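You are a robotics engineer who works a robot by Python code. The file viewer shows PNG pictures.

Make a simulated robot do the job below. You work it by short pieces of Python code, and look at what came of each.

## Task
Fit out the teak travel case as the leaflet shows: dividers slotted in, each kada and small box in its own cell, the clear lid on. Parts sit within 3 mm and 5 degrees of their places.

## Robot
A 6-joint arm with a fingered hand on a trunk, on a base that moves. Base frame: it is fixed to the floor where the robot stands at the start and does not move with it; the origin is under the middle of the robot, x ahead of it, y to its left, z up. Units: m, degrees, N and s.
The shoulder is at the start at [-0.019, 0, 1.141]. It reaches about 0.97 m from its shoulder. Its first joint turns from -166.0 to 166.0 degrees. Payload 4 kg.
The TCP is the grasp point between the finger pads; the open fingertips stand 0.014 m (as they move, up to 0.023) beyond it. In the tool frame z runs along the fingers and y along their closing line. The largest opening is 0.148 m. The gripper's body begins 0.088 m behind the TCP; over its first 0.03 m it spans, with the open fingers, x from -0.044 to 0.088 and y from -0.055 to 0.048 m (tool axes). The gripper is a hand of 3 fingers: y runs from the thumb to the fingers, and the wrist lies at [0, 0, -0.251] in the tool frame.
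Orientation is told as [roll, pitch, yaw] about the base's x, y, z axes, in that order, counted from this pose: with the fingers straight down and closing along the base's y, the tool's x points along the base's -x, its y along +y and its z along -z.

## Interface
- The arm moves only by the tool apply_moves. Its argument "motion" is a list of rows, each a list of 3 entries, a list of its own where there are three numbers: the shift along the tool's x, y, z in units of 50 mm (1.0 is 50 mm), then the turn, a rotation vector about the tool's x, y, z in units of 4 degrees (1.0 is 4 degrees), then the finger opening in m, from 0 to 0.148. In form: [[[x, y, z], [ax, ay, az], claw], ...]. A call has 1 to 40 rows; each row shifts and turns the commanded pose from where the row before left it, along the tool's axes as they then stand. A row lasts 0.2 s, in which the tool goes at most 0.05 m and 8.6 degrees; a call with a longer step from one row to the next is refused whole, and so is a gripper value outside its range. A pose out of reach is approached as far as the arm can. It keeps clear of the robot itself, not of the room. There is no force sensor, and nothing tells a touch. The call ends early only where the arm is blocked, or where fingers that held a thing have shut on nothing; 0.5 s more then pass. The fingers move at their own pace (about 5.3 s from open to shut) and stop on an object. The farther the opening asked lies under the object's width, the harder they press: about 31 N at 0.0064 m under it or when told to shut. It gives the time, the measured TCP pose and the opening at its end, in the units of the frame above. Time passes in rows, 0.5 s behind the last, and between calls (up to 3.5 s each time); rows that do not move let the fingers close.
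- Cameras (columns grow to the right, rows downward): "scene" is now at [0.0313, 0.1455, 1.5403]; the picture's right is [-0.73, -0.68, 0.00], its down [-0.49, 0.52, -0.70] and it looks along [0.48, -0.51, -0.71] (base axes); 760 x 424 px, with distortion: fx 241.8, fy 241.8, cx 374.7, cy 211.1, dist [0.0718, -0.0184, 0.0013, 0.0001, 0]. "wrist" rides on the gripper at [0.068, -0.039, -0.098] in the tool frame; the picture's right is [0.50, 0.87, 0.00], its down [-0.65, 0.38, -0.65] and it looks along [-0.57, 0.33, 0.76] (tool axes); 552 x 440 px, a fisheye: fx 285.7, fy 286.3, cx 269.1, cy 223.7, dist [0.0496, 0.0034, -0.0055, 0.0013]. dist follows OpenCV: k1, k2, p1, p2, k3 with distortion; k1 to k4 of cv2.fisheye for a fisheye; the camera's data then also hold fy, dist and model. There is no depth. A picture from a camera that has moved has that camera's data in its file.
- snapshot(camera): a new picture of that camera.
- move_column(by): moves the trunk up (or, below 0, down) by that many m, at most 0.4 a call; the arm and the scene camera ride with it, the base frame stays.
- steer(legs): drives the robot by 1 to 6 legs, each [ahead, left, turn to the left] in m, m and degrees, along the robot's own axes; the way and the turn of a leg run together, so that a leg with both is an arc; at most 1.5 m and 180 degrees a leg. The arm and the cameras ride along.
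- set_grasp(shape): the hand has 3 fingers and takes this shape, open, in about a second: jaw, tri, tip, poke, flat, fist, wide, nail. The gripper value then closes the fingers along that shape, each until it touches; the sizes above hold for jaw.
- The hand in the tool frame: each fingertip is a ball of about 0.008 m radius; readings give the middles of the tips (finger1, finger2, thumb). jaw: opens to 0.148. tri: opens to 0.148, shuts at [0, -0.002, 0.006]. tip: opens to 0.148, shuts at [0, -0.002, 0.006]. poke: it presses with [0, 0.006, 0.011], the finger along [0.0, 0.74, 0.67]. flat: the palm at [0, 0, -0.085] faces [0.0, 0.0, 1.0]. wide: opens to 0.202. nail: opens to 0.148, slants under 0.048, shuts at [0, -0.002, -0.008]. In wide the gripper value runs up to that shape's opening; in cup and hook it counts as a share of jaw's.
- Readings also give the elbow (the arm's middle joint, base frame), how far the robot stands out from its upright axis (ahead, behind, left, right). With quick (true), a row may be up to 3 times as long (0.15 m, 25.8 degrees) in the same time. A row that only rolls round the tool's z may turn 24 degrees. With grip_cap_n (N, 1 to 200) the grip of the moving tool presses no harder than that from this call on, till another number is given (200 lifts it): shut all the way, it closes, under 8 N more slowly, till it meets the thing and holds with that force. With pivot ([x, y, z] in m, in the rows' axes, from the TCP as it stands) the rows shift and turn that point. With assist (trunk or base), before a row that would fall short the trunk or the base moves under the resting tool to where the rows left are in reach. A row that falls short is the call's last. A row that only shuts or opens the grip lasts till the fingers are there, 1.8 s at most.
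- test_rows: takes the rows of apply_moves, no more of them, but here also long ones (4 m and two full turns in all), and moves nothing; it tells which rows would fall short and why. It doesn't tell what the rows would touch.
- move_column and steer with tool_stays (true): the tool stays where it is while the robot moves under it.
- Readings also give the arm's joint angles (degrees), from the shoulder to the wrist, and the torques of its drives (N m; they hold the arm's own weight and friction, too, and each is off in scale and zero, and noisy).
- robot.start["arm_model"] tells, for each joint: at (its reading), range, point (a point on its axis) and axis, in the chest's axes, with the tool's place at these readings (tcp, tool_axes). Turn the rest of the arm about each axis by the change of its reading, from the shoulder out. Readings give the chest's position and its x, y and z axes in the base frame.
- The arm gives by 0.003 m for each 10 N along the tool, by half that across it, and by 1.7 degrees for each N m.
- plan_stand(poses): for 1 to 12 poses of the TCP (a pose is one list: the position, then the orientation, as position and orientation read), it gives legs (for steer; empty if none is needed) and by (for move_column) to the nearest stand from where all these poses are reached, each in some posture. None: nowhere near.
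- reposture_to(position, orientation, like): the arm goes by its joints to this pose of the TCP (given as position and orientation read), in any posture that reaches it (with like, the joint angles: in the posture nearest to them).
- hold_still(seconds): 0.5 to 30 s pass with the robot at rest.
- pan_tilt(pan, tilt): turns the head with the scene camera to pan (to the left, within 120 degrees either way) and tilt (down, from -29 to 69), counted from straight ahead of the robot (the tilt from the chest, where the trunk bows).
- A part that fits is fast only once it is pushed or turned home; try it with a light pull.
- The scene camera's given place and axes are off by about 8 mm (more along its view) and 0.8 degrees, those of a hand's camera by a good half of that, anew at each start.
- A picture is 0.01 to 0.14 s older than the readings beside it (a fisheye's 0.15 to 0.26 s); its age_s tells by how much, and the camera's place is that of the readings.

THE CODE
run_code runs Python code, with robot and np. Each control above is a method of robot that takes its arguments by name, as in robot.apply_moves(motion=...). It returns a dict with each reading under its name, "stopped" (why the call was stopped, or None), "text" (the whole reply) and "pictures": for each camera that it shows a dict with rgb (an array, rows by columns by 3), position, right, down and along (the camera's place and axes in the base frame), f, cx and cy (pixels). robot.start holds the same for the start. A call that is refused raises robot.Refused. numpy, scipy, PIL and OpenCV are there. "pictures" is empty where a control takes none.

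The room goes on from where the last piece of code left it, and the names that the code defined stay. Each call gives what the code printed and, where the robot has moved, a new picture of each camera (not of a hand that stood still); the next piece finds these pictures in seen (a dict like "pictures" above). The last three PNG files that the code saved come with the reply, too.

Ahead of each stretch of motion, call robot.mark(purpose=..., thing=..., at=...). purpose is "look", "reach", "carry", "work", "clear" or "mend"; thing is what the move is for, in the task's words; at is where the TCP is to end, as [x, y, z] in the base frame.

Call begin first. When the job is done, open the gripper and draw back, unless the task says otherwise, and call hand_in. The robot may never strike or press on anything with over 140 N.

Request:
begin()

```text
The code runs in /workdir/runs/start0.
time_s: 0.0
position: [0.1194, -0.5396, 1.013]
orientation: [-0.1, 0.0, 0.0]
finger_gap: 0.1479
shape: jaw
fingertips: [[0.0709, 0.0408, 0.0058], [-0.0711, 0.0403, 0.0063], [0.0003, -0.0821, 0.0064]]
joint angles: [77.0, 33.7, 0.0, 88.5, 7.7, 56.6, -171.2]
joint torques: [2.42, -16.23, -1.65, -7.31, -0.14, 0.02, 0.3]
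elbow: [0.0667, -0.2321, 1.4219]
trunk travel left (down, up): [-0.289, 0.028]
robot x, y, heading: [-0.003, -0.0021, 0.0]
stands out: [0.26, 0.266, 0.357, 0.629]
chest position: [-0.0495, -0.0006, 1.1447]
chest axes: [[0.9934, 0.0, -0.115], [0.0, 1.0, 0.0], [0.115, 0.0, 0.9934]]
head pan, tilt: [-47.0, 45.6]
at 0 s; pictures: scene, wrist
```

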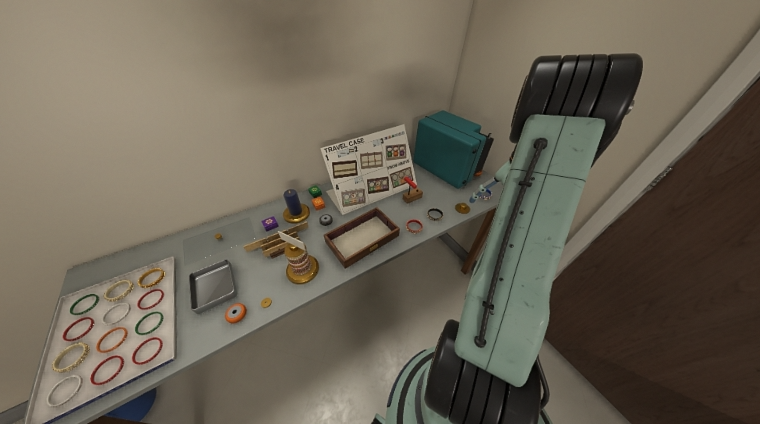

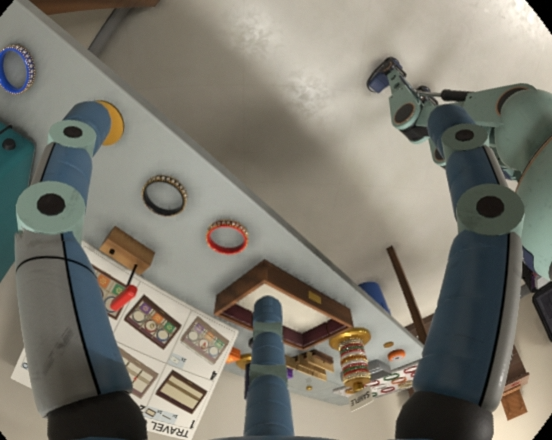

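```python
import cv2, pickle
from PIL import Image
s=robot.start
print(s.keys())
for k,p in s['pictures'].items():
    print(k,{a:b for a,b in p.items() if a!='rgb'})
print(s['arm_model'])
im=s['pictures']['scene']['rgb']
def crop(im,x0,y0,x1,y1,k,name):
    Image.fromarray(im[y0:y1,x0:x1]).resize(((x1-x0)*k,(y1-y0)*k),Image.BICUBIC).save(name)
crop(im,305,110,445,230,8,'a.png')
crop(im,170,170,450,330,5,'b.png')
Image.fromarray(s['pictures']['wrist']['rgb'][::-1,::-1]).resize((1656,1320),Image.BICUBIC).save('c.png')
```

```text
dict_keys(['stopped', 'text', 'time_s', 'position', 'orientation', 'finger_gap', 'shape', 'fingertips', 'joint angles', 'joint torques', 'elbow', 'trunk travel left (down, up)', 'robot x, y, heading', 'stands out', 'chest position', 'chest axes', 'head pan, tilt', 'pictures', 'arm_model'])
scene {'position': array([0.0313, 0.1455, 1.5403]), 'right': array([-0.7314, -0.6819,  0.    ]), 'down': array([-0.4869,  0.5223, -0.7   ]), 'along': array([ 0.4774, -0.512 , -0.7141]), 'f': 241.8, 'cx': 374.7, 'cy': 211.1, 'fy': 241.8, 'dist': array([ 0.0718, -0.0184,  0.0013,  0.0001,  0.    ]), 'model': 'radial', 'age_s': 0.041}
wrist {'position': array([ 0.0519, -0.5766,  1.112 ]), 'right': array([-5.003e-01,  8.658e-01, -6.000e-04]), 'down': array([0.655 , 0.3789, 0.6538]), 'along': array([ 0.5663,  0.3267, -0.7567]), 'f': 285.7, 'cx': 269.1, 'cy': 223.7, 'fy': 286.3, 'dist': array([ 0.0496,  0.0034, -0.0055,  0.0013]), 'model': 'fisheye', 'age_s': 0.224}
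{'at': [77.0, 33.74, 0.0, 88.45, 7.75, 56.56, -171.23], 'range': [[-164.0, 164.0], [-84.0, 118.0], [0.0, 0.0], [2.0, 147.0], [-164.0, 164.0], [-115.0, 115.0], [-172.0, 172.0]], 'point': [[0.03, 0.0, -0.1675], [0.03, 0.0, 0.0], [0.044, -0.0608, 0.0934], [0.0839, -0.2334, 0.2902], [0.1095, -0.3443, 0.2635], [0.1542, -0.5381, 0.1383], [0.1623, -0.5381, 0.0688]], 'axis': [[0.0, 0.0, -1.0], [0.9744, 0.2249, 0.0], [0.0, 0.0, 0.0], [0.9744, 0.2249, 0.0], [0.1903, -0.8246, -0.5327], [0.9816, 0.1529, 0.1141], [0.1154, 0.0001, -0.9933]], 'slides': [False, False, False, False, False, False, False], 'tcp': [0.1831, -0.5381, -0.1107], 'tool_axes': [[-0.9933, -0.0004, -0.1154], [-0.0004, 1.0, 0.0], [0.1154, 0.0001, -0.9933]]}
at 0 s; pictures: a.png, b.png, c.png
```

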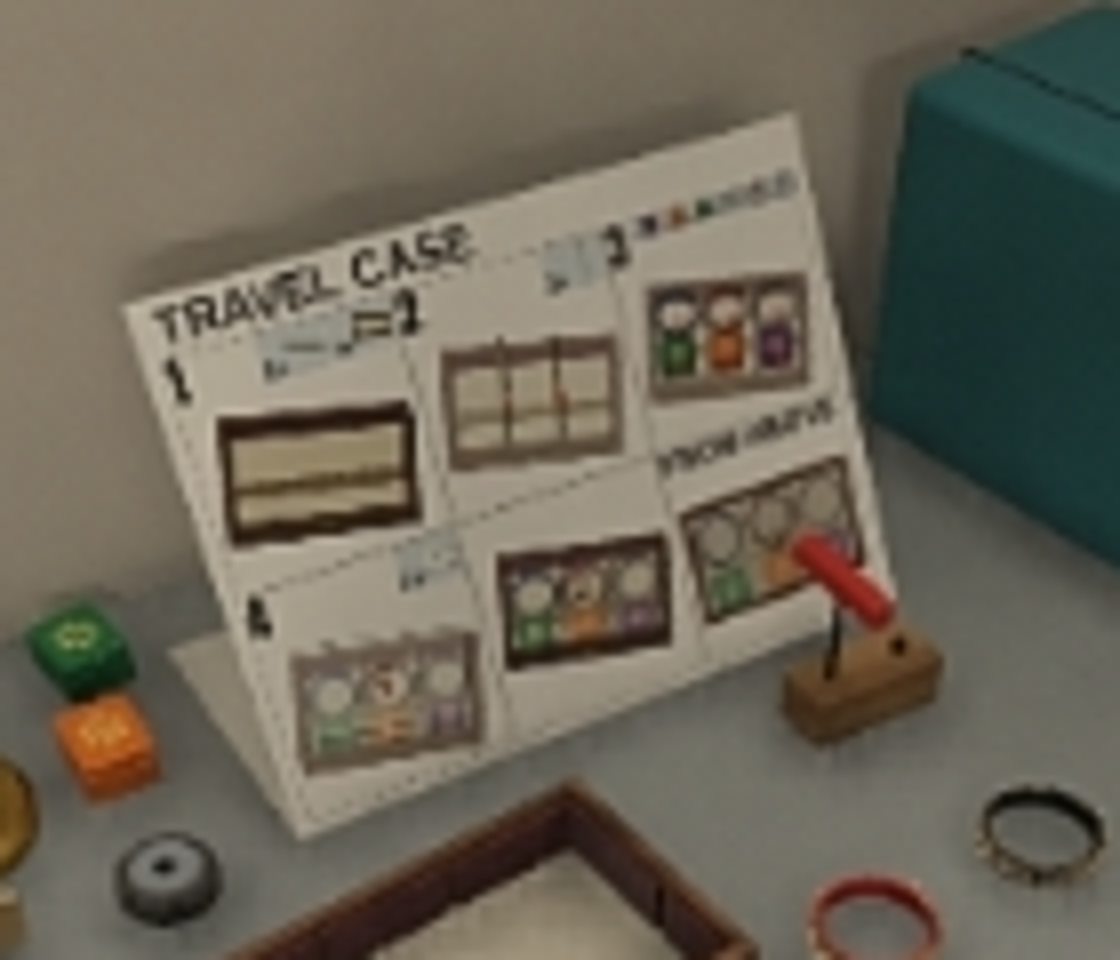

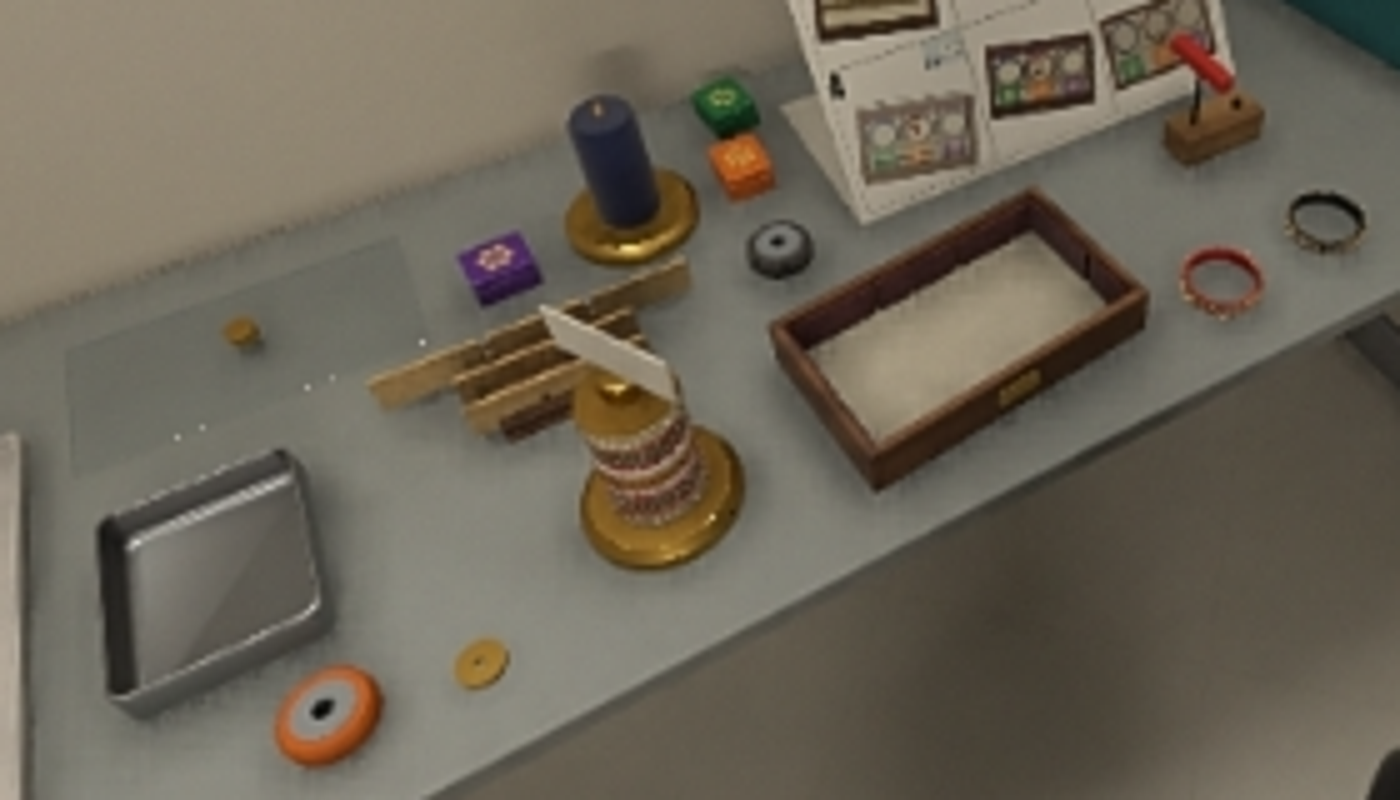

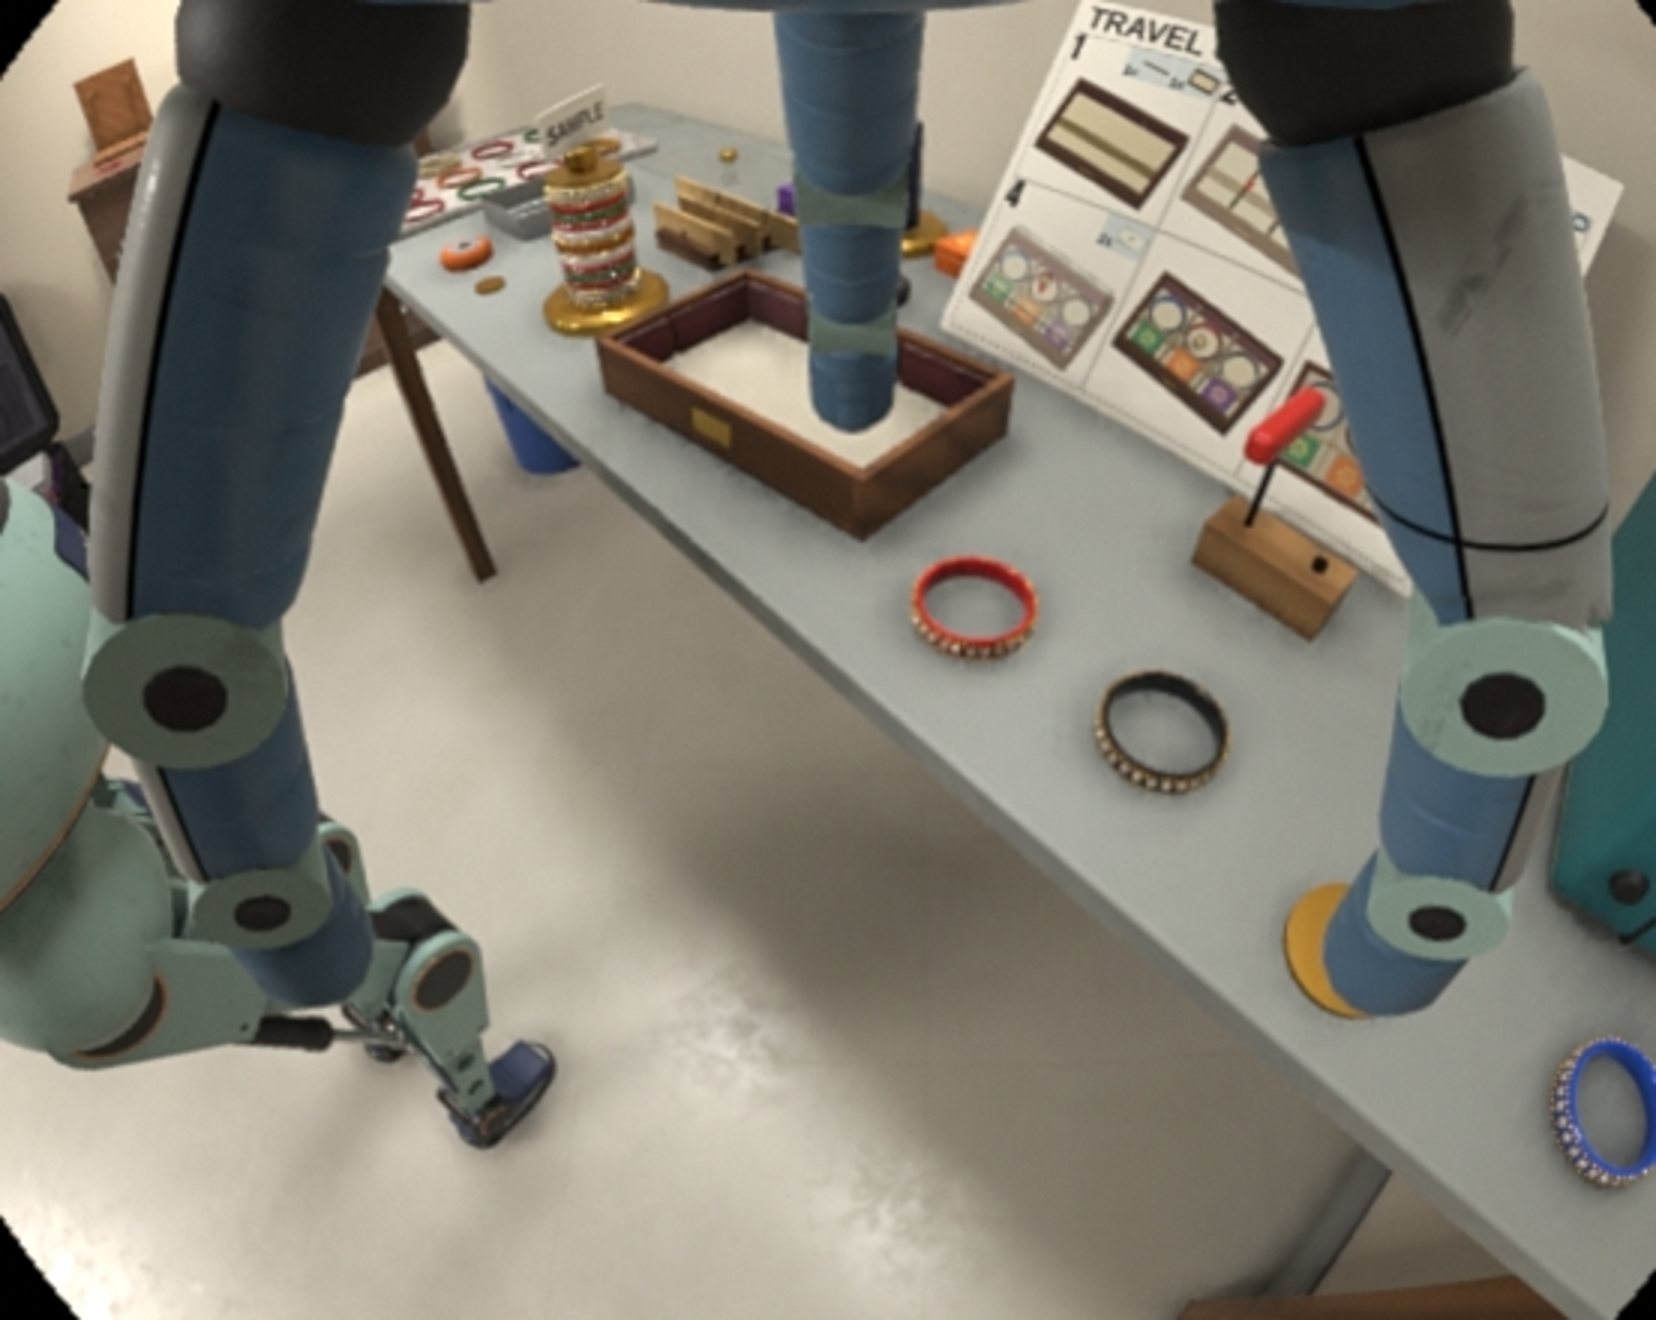

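```python
from scipy.spatial.transform import Rotation as Rot
from scipy.optimize import least_squares
np.set_printoptions(precision=4,suppress=True,linewidth=150)
def Kof(p): return np.array([[p['f'],0,p['cx']],[0,p['fy'],p['cy']],[0,0,1.]])
def Rof(p):
    M=np.array([p['right'],p['down'],p['along']]).T
    U,_,V=np.linalg.svd(M); return U@V
def camray(p,uv):
    uv=np.array(uv,float).reshape(-1,2)
    if p['model']=='fisheye':
        x=(uv[:,0]-p['cx'])/p['f']; y=(uv[:,1]-p['cy'])/p['fy']
        td=np.hypot(x,y)+1e-12; t=td.copy(); k=p['dist']
        for _ in range(30):
            t=td/(1+k[0]*t**2+k[1]*t**4+k[2]*t**6+k[3]*t**8)
        return np.c_[x/td*np.sin(t),y/td*np.sin(t),np.cos(t)]
    n=cv2.undistortPointsIter(uv.reshape(-1,1,2),Kof(p),np.array(p['dist']),None,None,(3,100,1e-9)).reshape(-1,2)
    d=np.c_[n,np.ones(len(n))]; return d/np.linalg.norm(d,axis=1)[:,None]
def ray(p,uv): return camray(p,uv)@Rof(p).T
def proj(p,P):
    P=np.array(P,float).reshape(-1,3); c=(P-p['position'])@Rof(p); k=p['dist']
    if p['model']=='fisheye':
        r=np.hypot(c[:,0],c[:,1])+1e-12; t=np.arctan2(r,c[:,2])
        td=t*(1+k[0]*t**2+k[1]*t**4+k[2]*t**6+k[3]*t**8)
        return np.c_[p['cx']+p['f']*td*c[:,0]/r,p['cy']+p['fy']*td*c[:,1]/r]
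    x=c[:,0]/c[:,2]; y=c[:,1]/c[:,2]; r2=x*x+y*y
    q=1+k[0]*r2+k[1]*r2**2+k[4]*r2**3
    xd=x*q+2*k[2]*x*y+k[3]*(r2+2*x*x); yd=y*q+k[2]*(r2+2*y*y)+2*k[3]*x*y
    return np.c_[p['cx']+p['f']*xd,p['cy']+p['fy']*yd]
def onz(p,uv,z):
    d=ray(p,uv); t=(z-p['position'][2])/d[:,2]; return p['position']+d*t[:,None]
def tri(obs):
    A=np.zeros((3,3)); b=np.zeros(3)
    for p,uv in obs:
        d=ray(p,uv)[0]; M=np.eye(3)-np.outer(d,d); A+=M; b+=M@p['position']
    X=np.linalg.solve(A,b)
    return X,[np.round(proj(p,X)[0]-np.array(uv),1) for p,uv in obs]
S0=s['pictures']['scene']; W0=s['pictures']['wrist']
fb=lambda X,Y:(170+(X+.5)/5-.5,170+(Y+.5)/5-.5)
fc=lambda X,Y:(551-((X+.5)/3-.5),439-((Y+.5)/3-.5))
for n,a,b in [('FL',(877,458),(597,340)),('FR',(1148,293),(860,482)),('BR',(1033,187),(1013,376)),('BL',(771,326),(750,271)),('FRb',(1145,327),(863,540)),('red',(1222,283),(975,607)),('black',(1326,222),(1163,731)),('leafBL',(862,224),(941,326)),('knob',(241,331),(728,155)),('washer',(482,663),(489,285)),('hole',(1237,103),(1320,565))]:
    print(n,*tri([(S0,fb(*a)),(W0,fc(*b))]))
```

```text
FL [ 0.4392 -0.1335  0.805 ] [array([-0.7, -2.1]), array([ 2.3, -2.7])]
FR [ 0.3933 -0.3852  0.8001] [array([-0.3, -1. ]), array([ 1.6, -1.8])]
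BR [ 0.5477 -0.4165  0.799 ] [array([-0.2, -1.8]), array([ 2.7, -2.8])]
BL [ 0.5947 -0.1621  0.7991] [array([-0.5, -2.4]), array([ 2.5, -2.9])]
FRb [ 0.3942 -0.3872  0.7546] [array([-0.4, -1. ]), array([ 1.6, -1.8])]
red [ 0.3768 -0.4704  0.7544] [array([-0.4, -1.1]), array([ 1.9, -2.1])]
black [ 0.3522 -0.5953  0.7501] [array([-0.2, -0.7]), array([ 1.4, -1.4])]
leafBL [ 0.6604 -0.3105  0.7551] [array([-0.3, -2.2]), array([ 2.6, -2.8])]
knob [0.925  0.1108 0.7712] [array([-0.4, -3.3]), array([ 2.3, -2.7])]
washer [0.5399 0.1265 0.7591] [array([-0.8, -2.8]), array([ 2. , -2.3])]
hole [ 0.493  -0.6487  0.7809] [array([-0. , -1.5]), array([ 2.9, -2.5])]
at 0 s; pictures: none, as the robot has not moved
```

```python
def ortho(p,z,x0,x1,y0,y1,res,name=None,grid=0.05,img=None):
    # picture: up=+x, left=+y
    xs=np.arange(x1,x0,-res); ys=np.arange(y1,y0,-res)
    X,Y=np.meshgrid(xs,ys,indexing='ij')
    uv=proj(p,np.c_[X.ravel(),Y.ravel(),np.full(X.size,z)]).reshape(*X.shape,2).astype(np.float32)
    o=cv2.remap(p['rgb'] if img is None else img,uv[...,0],uv[...,1],cv2.INTER_CUBIC)
    o=np.ascontiguousarray(o)
    if grid:
        for gx in np.arange(np.ceil(x0/grid),np.floor(x1/grid)+1)*grid:
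            r=int(round((x1-gx)/res)); cv2.putText(o,'%.2f'%gx,(2,r+4),0,0.4,(255,255,0),1)
            for gy in np.arange(np.ceil(y0/grid),np.floor(y1/grid)+1)*grid:
                c=int(round((y1-gy)/res)); cv2.drawMarker(o,(c,r),(0,255,255),0,5,1)
        for gy in np.arange(np.ceil(y0/grid),np.floor(y1/grid)+1)*grid:
            c=int(round((y1-gy)/res)); cv2.putText(o,'%.2f'%gy,(c-18,12),0,0.4,(255,255,0),1)
    if name: Image.fromarray(o).save(name)
    return o
ims=[robot.snapshot(camera='scene')['pictures']['scene'] for i in range(6)]
print([ (i['position'],i['along']) for i in ims[:2]])
avg=np.mean([i['rgb'] for i in ims],0).round().astype(np.uint8)
ortho(S0,0.752,0.1,1.2,-1.1,0.8,0.00125,'a.png',0.1,avg)
ortho(W0,0.752,0.1,1.2,-1.1,0.8,0.00125,'b.png',0.1)
crop(avg,230,180,350,290,10,'c.png')
```

```text
[(array([0.0313, 0.1455, 1.5403]), array([ 0.4774, -0.512 , -0.7141])), (array([0.0313, 0.1455, 1.5403]), array([ 0.4774, -0.512 , -0.7141]))]
at 0 s; pictures: a.png, b.png, c.png
```

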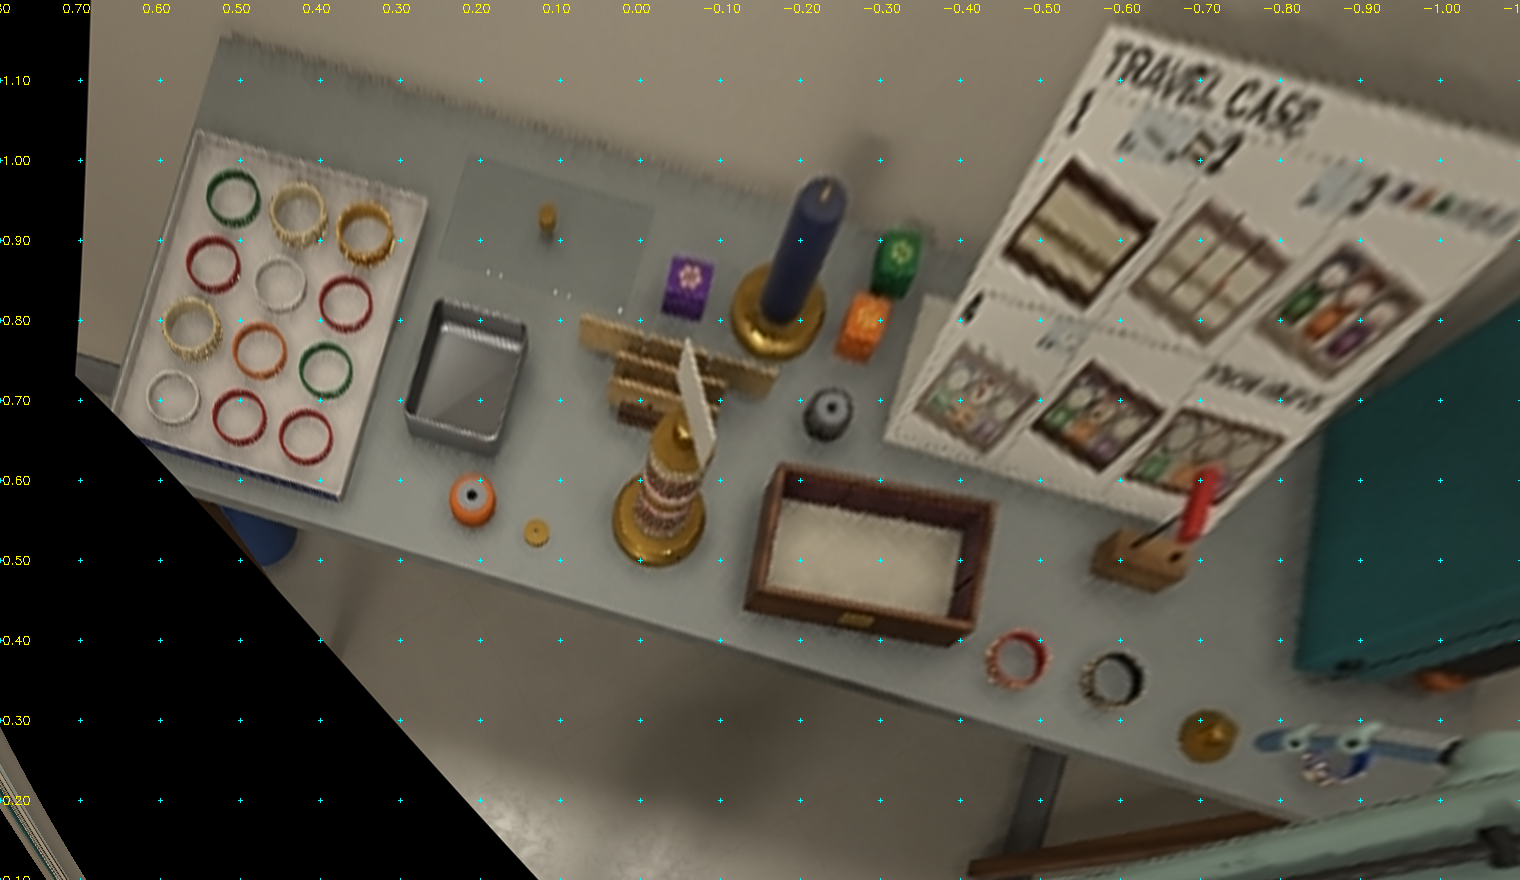

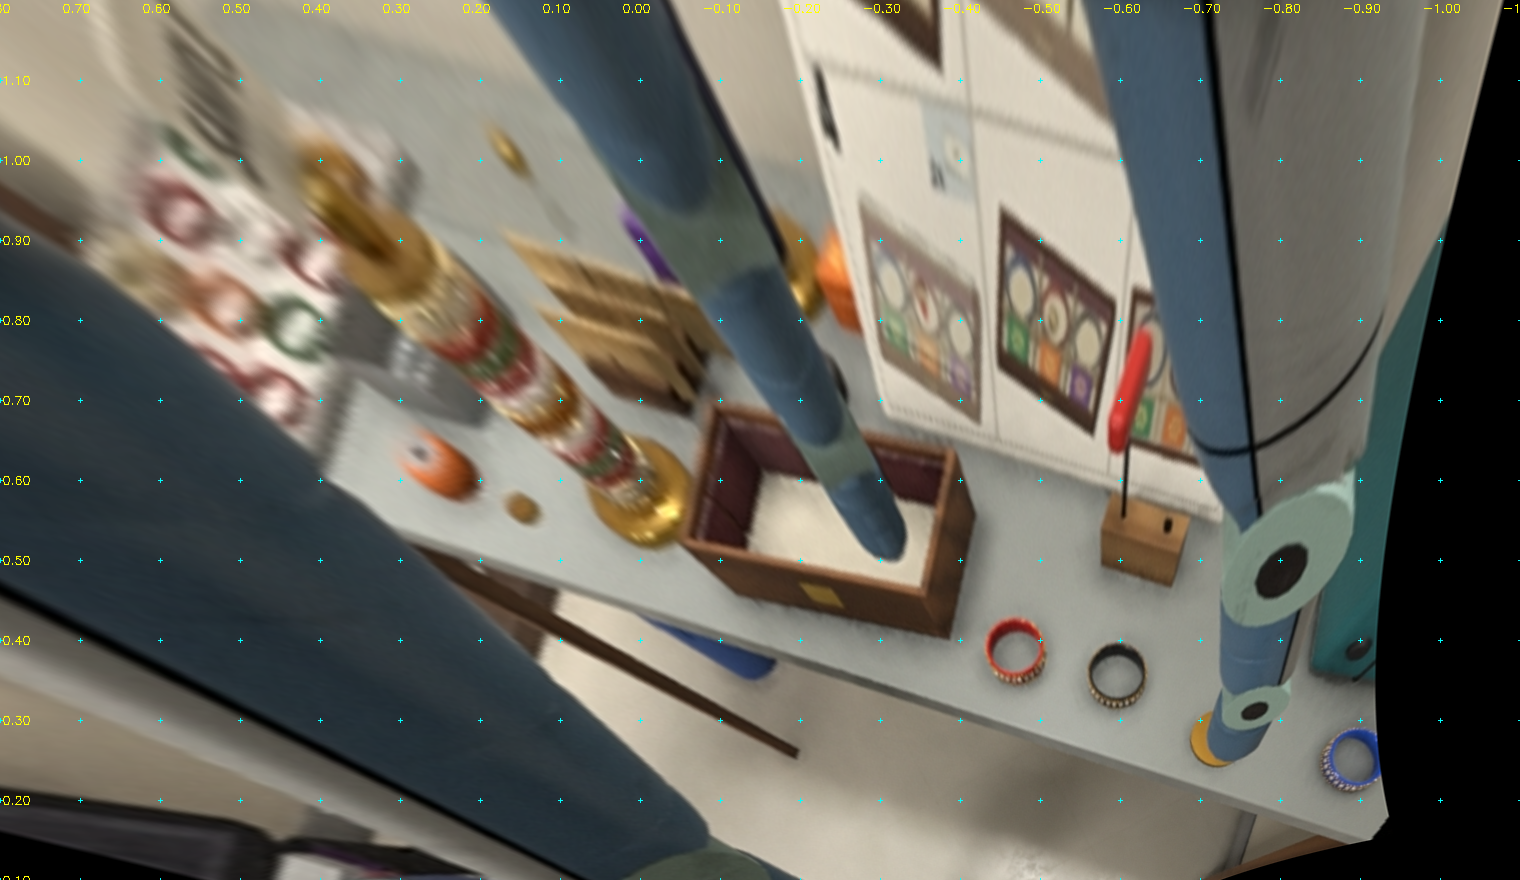

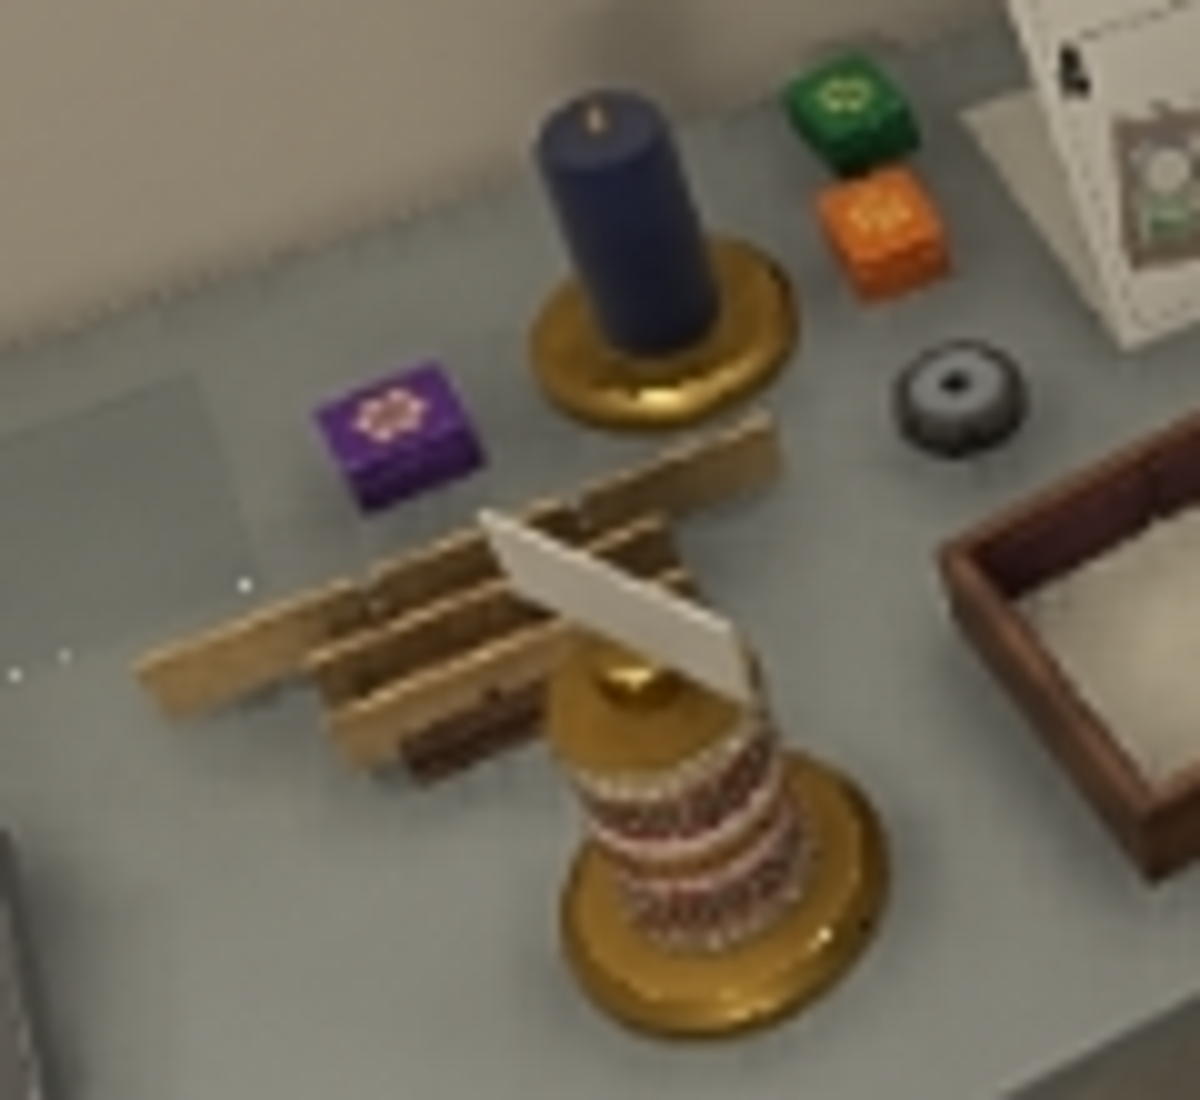

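```python
P={'rack':[[0.74,-0.045,0.79],[0,0,-104]],'rackup':[[0.74,-0.045,0.92],[0,0,-104]],'case':[[0.49,-0.274,0.78],[0,0,-100]],'caseL':[[0.5,-0.235,0.78],[0,0,-10]],'caseL2':[[0.5,-0.235,0.78],[0,0,170]],
'purple':[[0.825,-0.055,0.77],[0,0,-100]],'green':[[0.85,-0.31,0.77],[0,0,-100]],'orange':[[0.775,-0.27,0.77],[0,0,-100]],'lid':[[0.91,0.115,0.77],[0,0,-100]],
'red':[[0.377,-0.47,0.76],[0,0,-100]],'black':[[0.352,-0.595,0.76],[0,0,-100]],'blue':[[0.25,-0.89,0.76],[0,0,-100]]}
def ps(names):
    try:
        r=robot.plan_stand(poses=[P[n][0]+P[n][1] for n in names]); print(names,r['text'])
    except Exception as e: print(names,e)
for g in (['rack','rackup','case','caseL','caseL2'],['purple','case'],['green','case'],['orange','case'],['lid','case'],['red','black','case'],['blue','case'],['rack','purple','green','orange','case'],['rack','purple','green','orange','case','lid']):
    ps(g)
```

```text
['rack', 'rackup', 'case', 'caseL', 'caseL2'] legs: [[0.225, 0.0, 0.0]]
by: 0.0
['purple', 'case'] legs: [[0.3, 0.0, 0.0]]
by: 0.0
['green', 'case'] legs: [[0.375, 0.0, 0.0]]
by: -0.2
['orange', 'case'] legs: [[0.3, 0.0, 0.0]]
by: 0.0
['lid', 'case'] legs: [[0.375, 0.075, 0.0]]
by: 0.0
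['red', 'black', 'case'] legs: [[0.075, -0.15, 0.0]]
by: 0.0
['blue', 'case'] legs: [[0.075, -0.375, 0.0]]
by: 0.0
['rack', 'purple', 'green', 'orange', 'case'] legs: [[0.3, -0.075, 0.0]]
by: 0.0
['rack', 'purple', 'green', 'orange', 'case', 'lid'] legs: [[0.375, 0.0, 0.0]]
by: -0.2
at 0 s; pictures: scene, wrist
```

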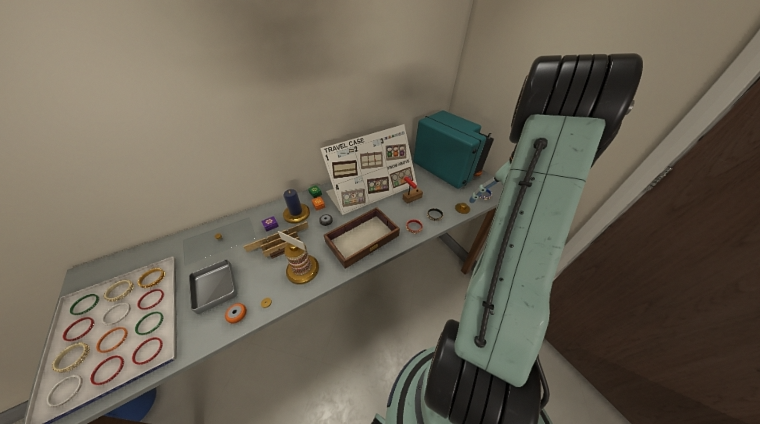

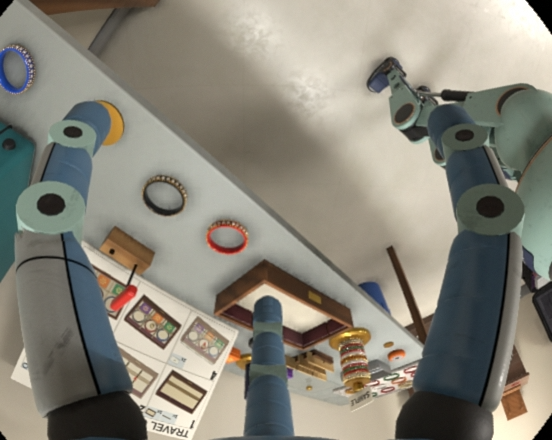

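```python
for uv in [fc(85,575),fc(100,760),fc(168,950),fc(160,1010),fc(485,1145),fc(553,1070),fc(485,960),fc(440,900),fc(355,850),fc(50,510)]:
    d=ray(W0,uv)[0]
    print(np.round(uv),[W0['position']+d*(yy-W0['position'][1])/d[1] for yy in (0,-0.2)])
print('edge',onz(S0,[(130,379),(250,329),(400,255)],0.752))
print('edge',onz(W0,[fc(600,455),fc(1000,795),fc(1400,1130)],0.752))
for uv in [(386,415),(392,385),(408,362),(432,348)]:
    print(uv,[onz(S0,uv,z)[0] for z in (0.7,0.8,0.9)])
crop(avg,350,300,570,424,6,'a.png')
crop(seen['wrist']['rgb'],352,0,552,440,3,'b.png')
```

```text
[523. 248.] [array([0.0763, 0.    , 0.8235]), array([ 0.0679, -0.2   ,  0.9236])]
[518. 186.] [array([0.0011, 0.    , 0.7073]), array([ 0.0187, -0.2   ,  0.8477])]
[495. 123.] [array([-0.0804,  0.    ,  0.5247]), array([-0.0345, -0.2   ,  0.7284])]
[498. 103.] [array([-0.1306,  0.    ,  0.4838]), array([-0.0673, -0.2   ,  0.7017])]
[390.  58.] [array([-0.0961,  0.    , -0.2807]), array([-0.0448, -0.2   ,  0.2024])]
[367.  83.] [array([ 0.0715,  0.    , -0.3199]), array([ 0.0647, -0.2   ,  0.1768])]
[390. 119.] [array([0.1243, 0.    , 0.0927]), array([ 0.0992, -0.2   ,  0.4462])]
[405. 139.] [array([0.1343, 0.    , 0.2597]), array([ 0.1057, -0.2   ,  0.5553])]
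[433. 156.] [array([0.1029, 0.    , 0.4278]), array([ 0.0852, -0.2   ,  0.6651])]
[535. 269.] [array([0.082 , 0.    , 0.8747]), array([ 0.0715, -0.2   ,  0.957 ])]
edge [[ 0.6082  0.4665  0.752 ]
 [ 0.494   0.2027  0.752 ]
 [ 0.3249 -0.3127  0.752 ]]
edge [[ 0.3903 -0.1758  0.752 ]
 [ 0.276  -0.5342  0.752 ]
 [ 0.2015 -0.7693  0.752 ]]
(386, 415) [array([0.0646, 0.0667, 0.7   ]), array([0.0606, 0.0761, 0.8   ]), array([0.0566, 0.0855, 0.9   ])]
(392, 385) [array([0.0928, 0.0086, 0.7   ]), array([0.0855, 0.0249, 0.8   ]), array([0.0781, 0.0412, 0.9   ])]
(408, 362) [array([ 0.0929, -0.0656,  0.7   ]), array([ 0.0856, -0.0405,  0.8   ]), array([ 0.0782, -0.0154,  0.9   ])]
(432, 348) [array([ 0.0615, -0.1457,  0.7   ]), array([ 0.0579, -0.111 ,  0.8   ]), array([ 0.0543, -0.0764,  0.9   ])]
at 0 s; pictures: a.png, b.png
```

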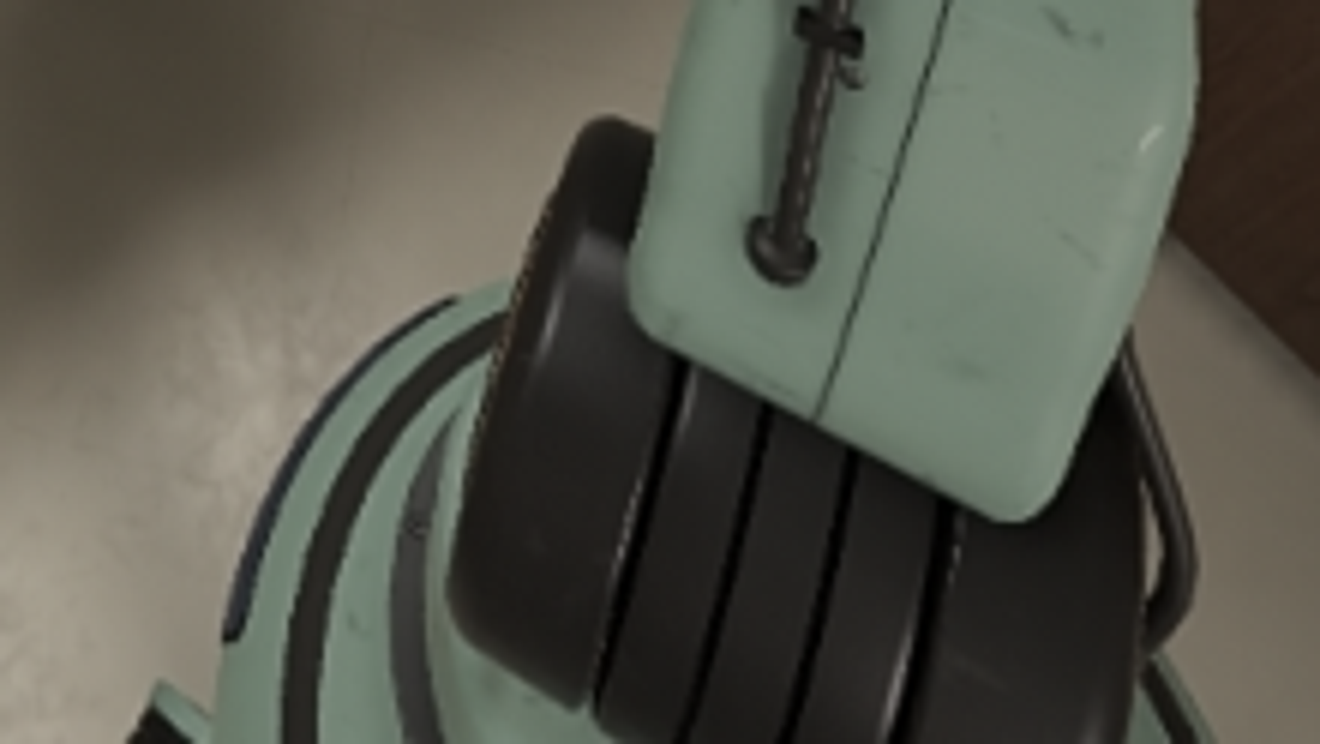

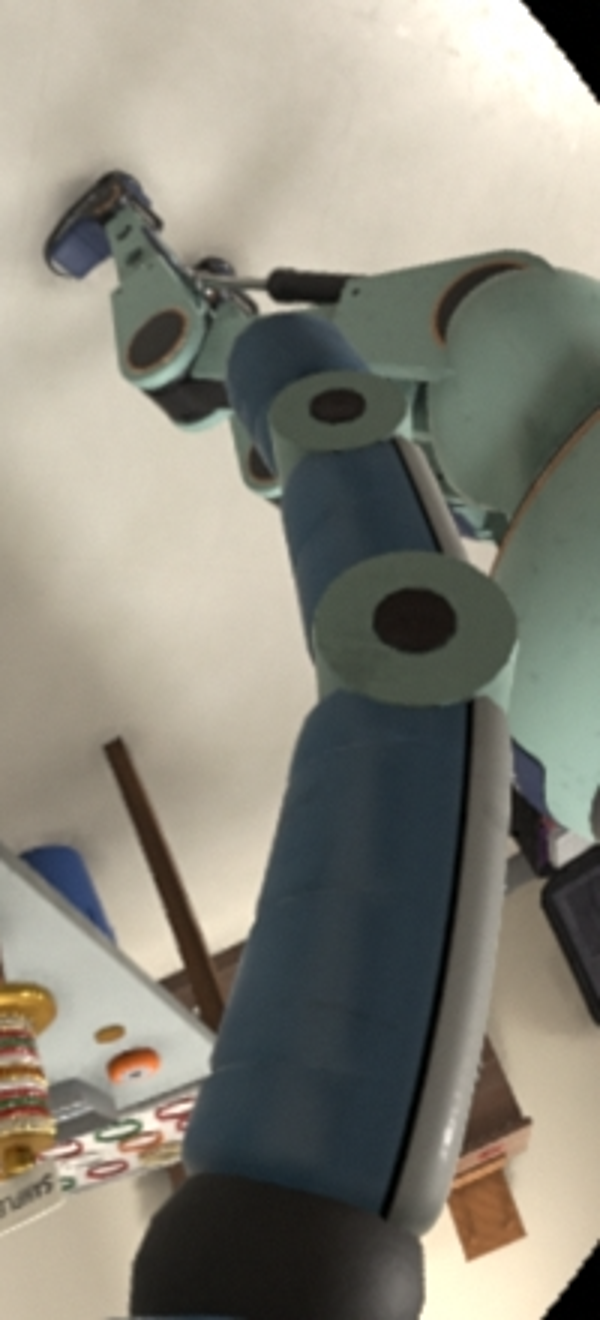

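```python
robot.mark(purpose='look',thing='table edge and dividers',at=list(s['position']))
r=robot.pan_tilt(pan=-10,tilt=58)
print(r['text'])
S1=robot.snapshot(camera='scene')['pictures']['scene']
crop(S1['rgb'],0,0,760,424,2,'a.png')
for uv in [(533,293),(551,283),(550,338)]:
    d=ray(W0,uv)[0]
    print(np.round(uv),[W0['position']+d*(yy-W0['position'][1])/d[1] for yy in (0,0.2,0.35)])
```

```text
time_s: 1.4
position: [0.1194, -0.5396, 1.013]
orientation: [-0.1, 0.0, 0.0]
finger_gap: 0.1479
shape: jaw
fingertips: [[0.0709, 0.0408, 0.0058], [-0.0711, 0.0403, 0.0063], [0.0003, -0.0821, 0.0064]]
joint angles: [77.0, 33.7, 0.0, 88.5, 7.7, 56.6, -171.2]
joint torques: [1.8, -16.88, -0.61, -7.16, -0.08, 0.03, 0.42]
elbow: [0.0667, -0.2321, 1.4219]
trunk travel left (down, up): [-0.289, 0.028]
robot x, y, heading: [-0.003, -0.0021, 0.0]
stands out: [0.26, 0.266, 0.345, 0.629]
chest position: [-0.0495, -0.0006, 1.1447]
chest axes: [[0.9934, 0.0, -0.115], [0.0, 1.0, 0.0], [0.115, 0.0, 0.9934]]
head pan, tilt: [-10.1, 58.0]
[533 293] [array([0.1084, 0.    , 0.91  ]), array([0.128 , 0.2   , 0.8399]), array([0.1428, 0.35  , 0.7874])]
[551 283] [array([0.0708, 0.    , 0.9161]), array([0.0774, 0.2   , 0.8482]), array([0.0823, 0.35  , 0.7973])]
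[550 338] [array([0.1211, 0.    , 0.9972]), array([0.145 , 0.2   , 0.9573]), array([0.163 , 0.35  , 0.9275])]
at 1 s; pictures: scene, wrist, a.png
```

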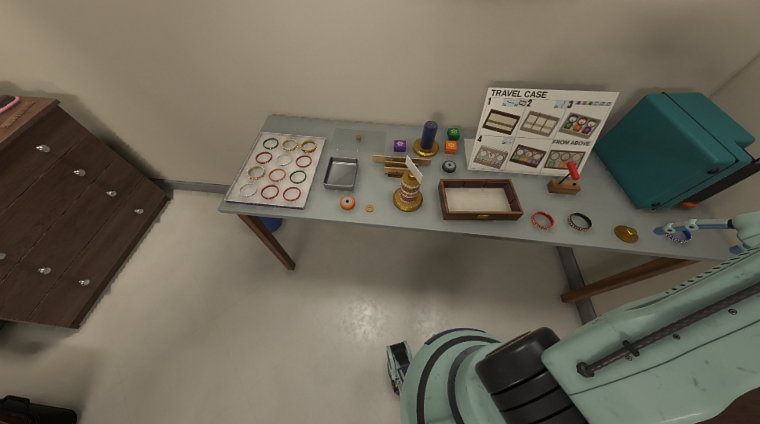

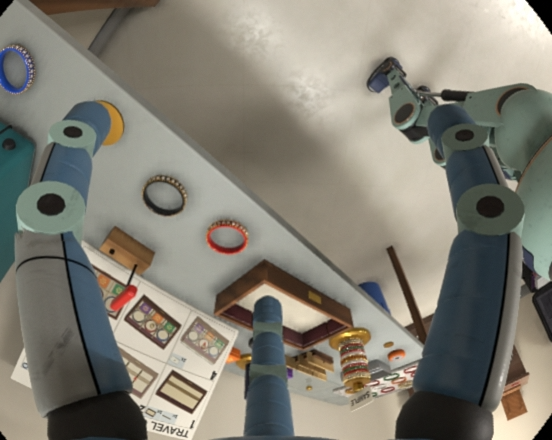

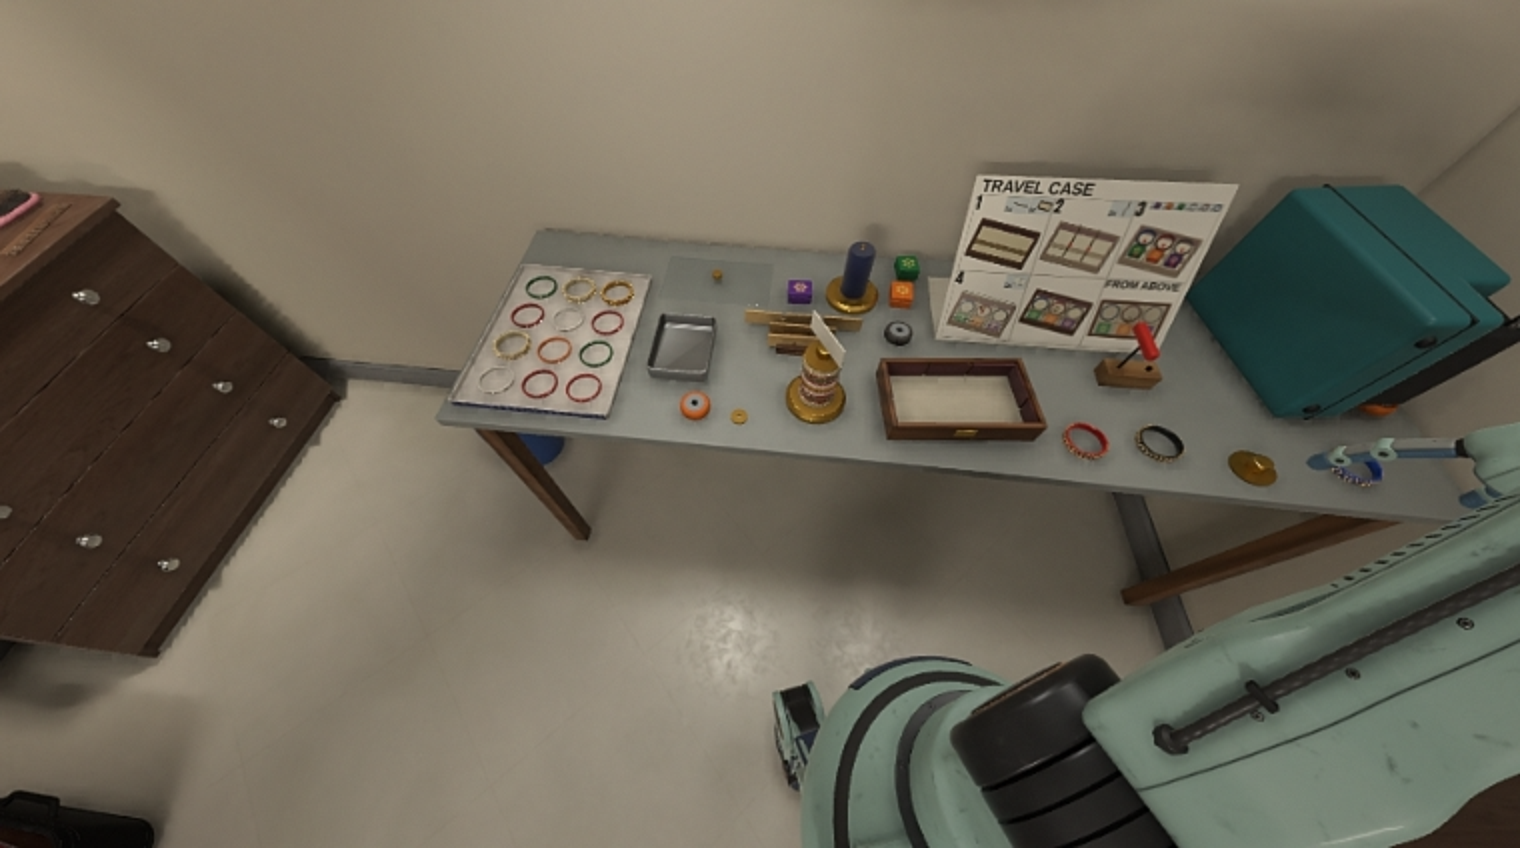

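```python
from scipy.spatial.transform import Slerp
R0=np.diag([-1.,1,-1])
def RPY(o): return Rot.from_euler('xyz',o,degrees=True).as_matrix()@R0
def toRPY(R): return Rot.from_matrix(R@R0.T).as_euler('xyz',degrees=True)
def Rz(a): return Rot.from_euler('z',a,degrees=True).as_matrix()
def Y(yaw): return RPY([0,0,yaw])
cur=dict(r)
def state(): return np.array(cur['position'],float),RPY(cur['orientation'])
def mkrows(poses,p=None,R=None):
    if p is None: p,R=state()
    rows=[]
    for q,Q,g in poses:
        rows.append([list(map(float,R.T@(np.array(q)-p)/0.05)),list(map(float,Rot.from_matrix(R.T@Q).as_rotvec(degrees=True)/4)),float(g)])
        p,R=np.array(q,float),Q
    return rows
for x in (0.6,0.64,0.66,0.68,0.70):
    t=robot.test_rows(motion=mkrows([([0.45,-0.25,1.0],Y(-50),0.1),([x,0,0.9],Y(-90),0.1),([x,0,0.77],Y(-90),0.1)]))
    print(x,t['text'])
for x in (0.3,0.25,0.2):
    t=robot.test_rows(motion=mkrows([([0.45,-0.25,1.0],Y(-50),0.1),([x,0,0.95],Y(-90),0.1),([x,0,0.77],Y(-90),0.1)]))
    print(x,t['text'])
print(t.keys())
```

```text
0.6 every row is in reach
fingertips at the last pose, as now bent (base frame): [[0.641, 0.073, 0.766], [0.641, -0.069, 0.766], [0.518, 0.002, 0.766]]
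0.64 every row is in reach
fingertips at the last pose, as now bent (base frame): [[0.681, 0.073, 0.766], [0.681, -0.069, 0.766], [0.558, 0.002, 0.766]]
0.66 every row is in reach
fingertips at the last pose, as now bent (base frame): [[0.701, 0.073, 0.766], [0.702, -0.069, 0.766], [0.578, 0.002, 0.766]]
0.68 every row is in reach
fingertips at the last pose, as now bent (base frame): [[0.721, 0.073, 0.766], [0.721, -0.069, 0.766], [0.598, 0.002, 0.766]]
0.7 would fall short: row 3 (row 3: the arm is stretched; short by 0.022 m and 0.0 degrees; no clear posture reaches the last pose from here; it does with the base 0.1 m ahead and 0.0 to the left; it does with the tool turned by [0.0, -15.0, 0.0] degrees about the base axes; with assist the robot looks for a place from which the rows are in reach)
fingertips at the last pose, as now bent (base frame): [[0.741, 0.073, 0.766], [0.741, -0.069, 0.766], [0.618, 0.002, 0.766]]
0.3 every row is in reach
fingertips at the last pose, as now bent (base frame): [[0.341, 0.073, 0.766], [0.341, -0.069, 0.765], [0.218, 0.002, 0.766]]
0.25 would fall short: row 3 (row 3: joint 3 at its end (1 is at the shoulder); short by 0.181 m and 0.0 degrees; another posture of the arm reaches the last pose; with assist the robot looks for a place from which the rows are in reach)
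fingertips at the last pose, as now bent (base frame): [[0.291, 0.073, 0.766], [0.291, -0.069, 0.765], [0.168, 0.002, 0.765]]
0.2 would fall short: row 2, 3 (row 2: joint 3 at its end (1 is at the shoulder); short by 0.066 m and 7.0 degrees; no clear posture reaches the last pose from here; it does with the base -0.071 m ahead and 0.071 to the left; it does with the tool turned by [0.0, 15.0, 0.0] degrees about the base axes; with assist the robot looks for a place from which the rows are in reach)
fingertips at the last pose, as now bent (base frame): [[0.241, 0.073, 0.766], [0.241, -0.069, 0.765], [0.118, 0.002, 0.765]]
dict_keys(['stopped', 'text', 'would fall short', 'fingertips at the last pose, as now bent (base frame)', 'pictures'])
at 1 s; pictures: scene, wrist
```

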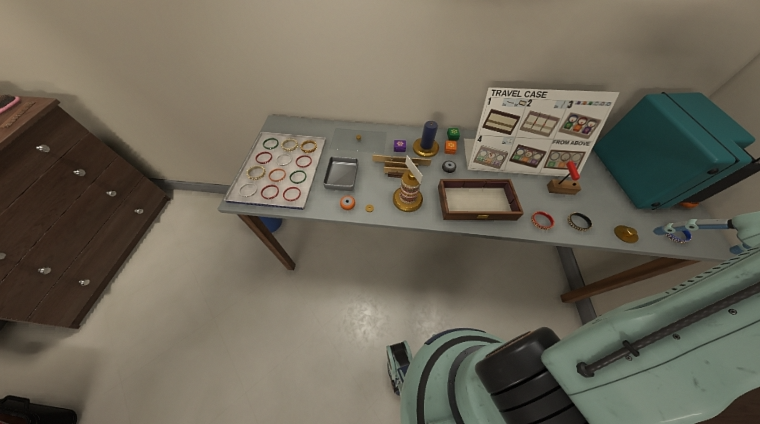

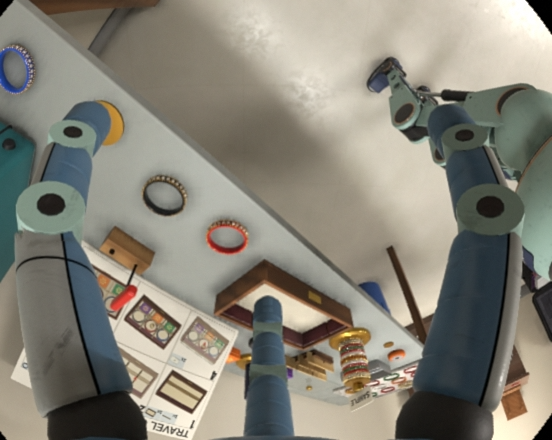

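```python
robot.mark(purpose='reach',thing='long divider',at=[0.22,-0.53,1.013])
cur=robot.steer(legs=[[0.262,0.063,-18]])
print(cur['text'])
LOG=[]
def snap(cam='wrist',n=4,tag=''):
    L=[robot.snapshot(camera=cam) for i in range(n)]
    p=dict(L[-1]['pictures'][cam]); p['rgb']=np.mean([l['pictures'][cam]['rgb'] for l in L],0).round().astype(np.uint8)
    p['tcp']=state(); p['tag']=tag; p['cam']=cam; p['tips']=cur.get('fingertips'); LOG.append(p); return p
S2=snap('scene'); W1=snap()
crop(S2['rgb'],300,80,700,330,4,'a.png')
def showW(p,name,k=3): Image.fromarray(p['rgb'][::-1,::-1]).resize((552*k,440*k),Image.BICUBIC).save(name)
showW(W1,'b.png')
print(robot.snapshot(camera='wrist')['text'])
```

```text
time_s: 3.7
position: [0.2147, -0.5272, 1.0137]
orientation: [0.1, -0.1, -17.9]
finger_gap: 0.1479
shape: jaw
fingertips: [[0.0709, 0.0408, 0.0058], [-0.0711, 0.0403, 0.0063], [0.0003, -0.0821, 0.0064]]
joint angles: [77.0, 33.7, 0.0, 88.4, 7.8, 56.6, -171.2]
joint torques: [2.34, -16.09, -1.14, -7.66, -0.25, -0.12, 0.36]
elbow: [0.2562, -0.2218, 1.4228]
trunk travel left (down, up): [-0.289, 0.028]
robot x, y, heading: [0.2668, 0.0238, -17.8]
stands out: [0.26, 0.266, 0.345, 0.629]
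chest position: [0.2189, 0.0366, 1.1443]
chest axes: [[0.9452, -0.3054, -0.1154], [0.3074, 0.9516, 0.0], [0.1099, -0.0355, 0.9933]]
head pan, tilt: [-10.1, 58.0]
taken
at 4 s; pictures: scene, wrist, a.png, b.png
```

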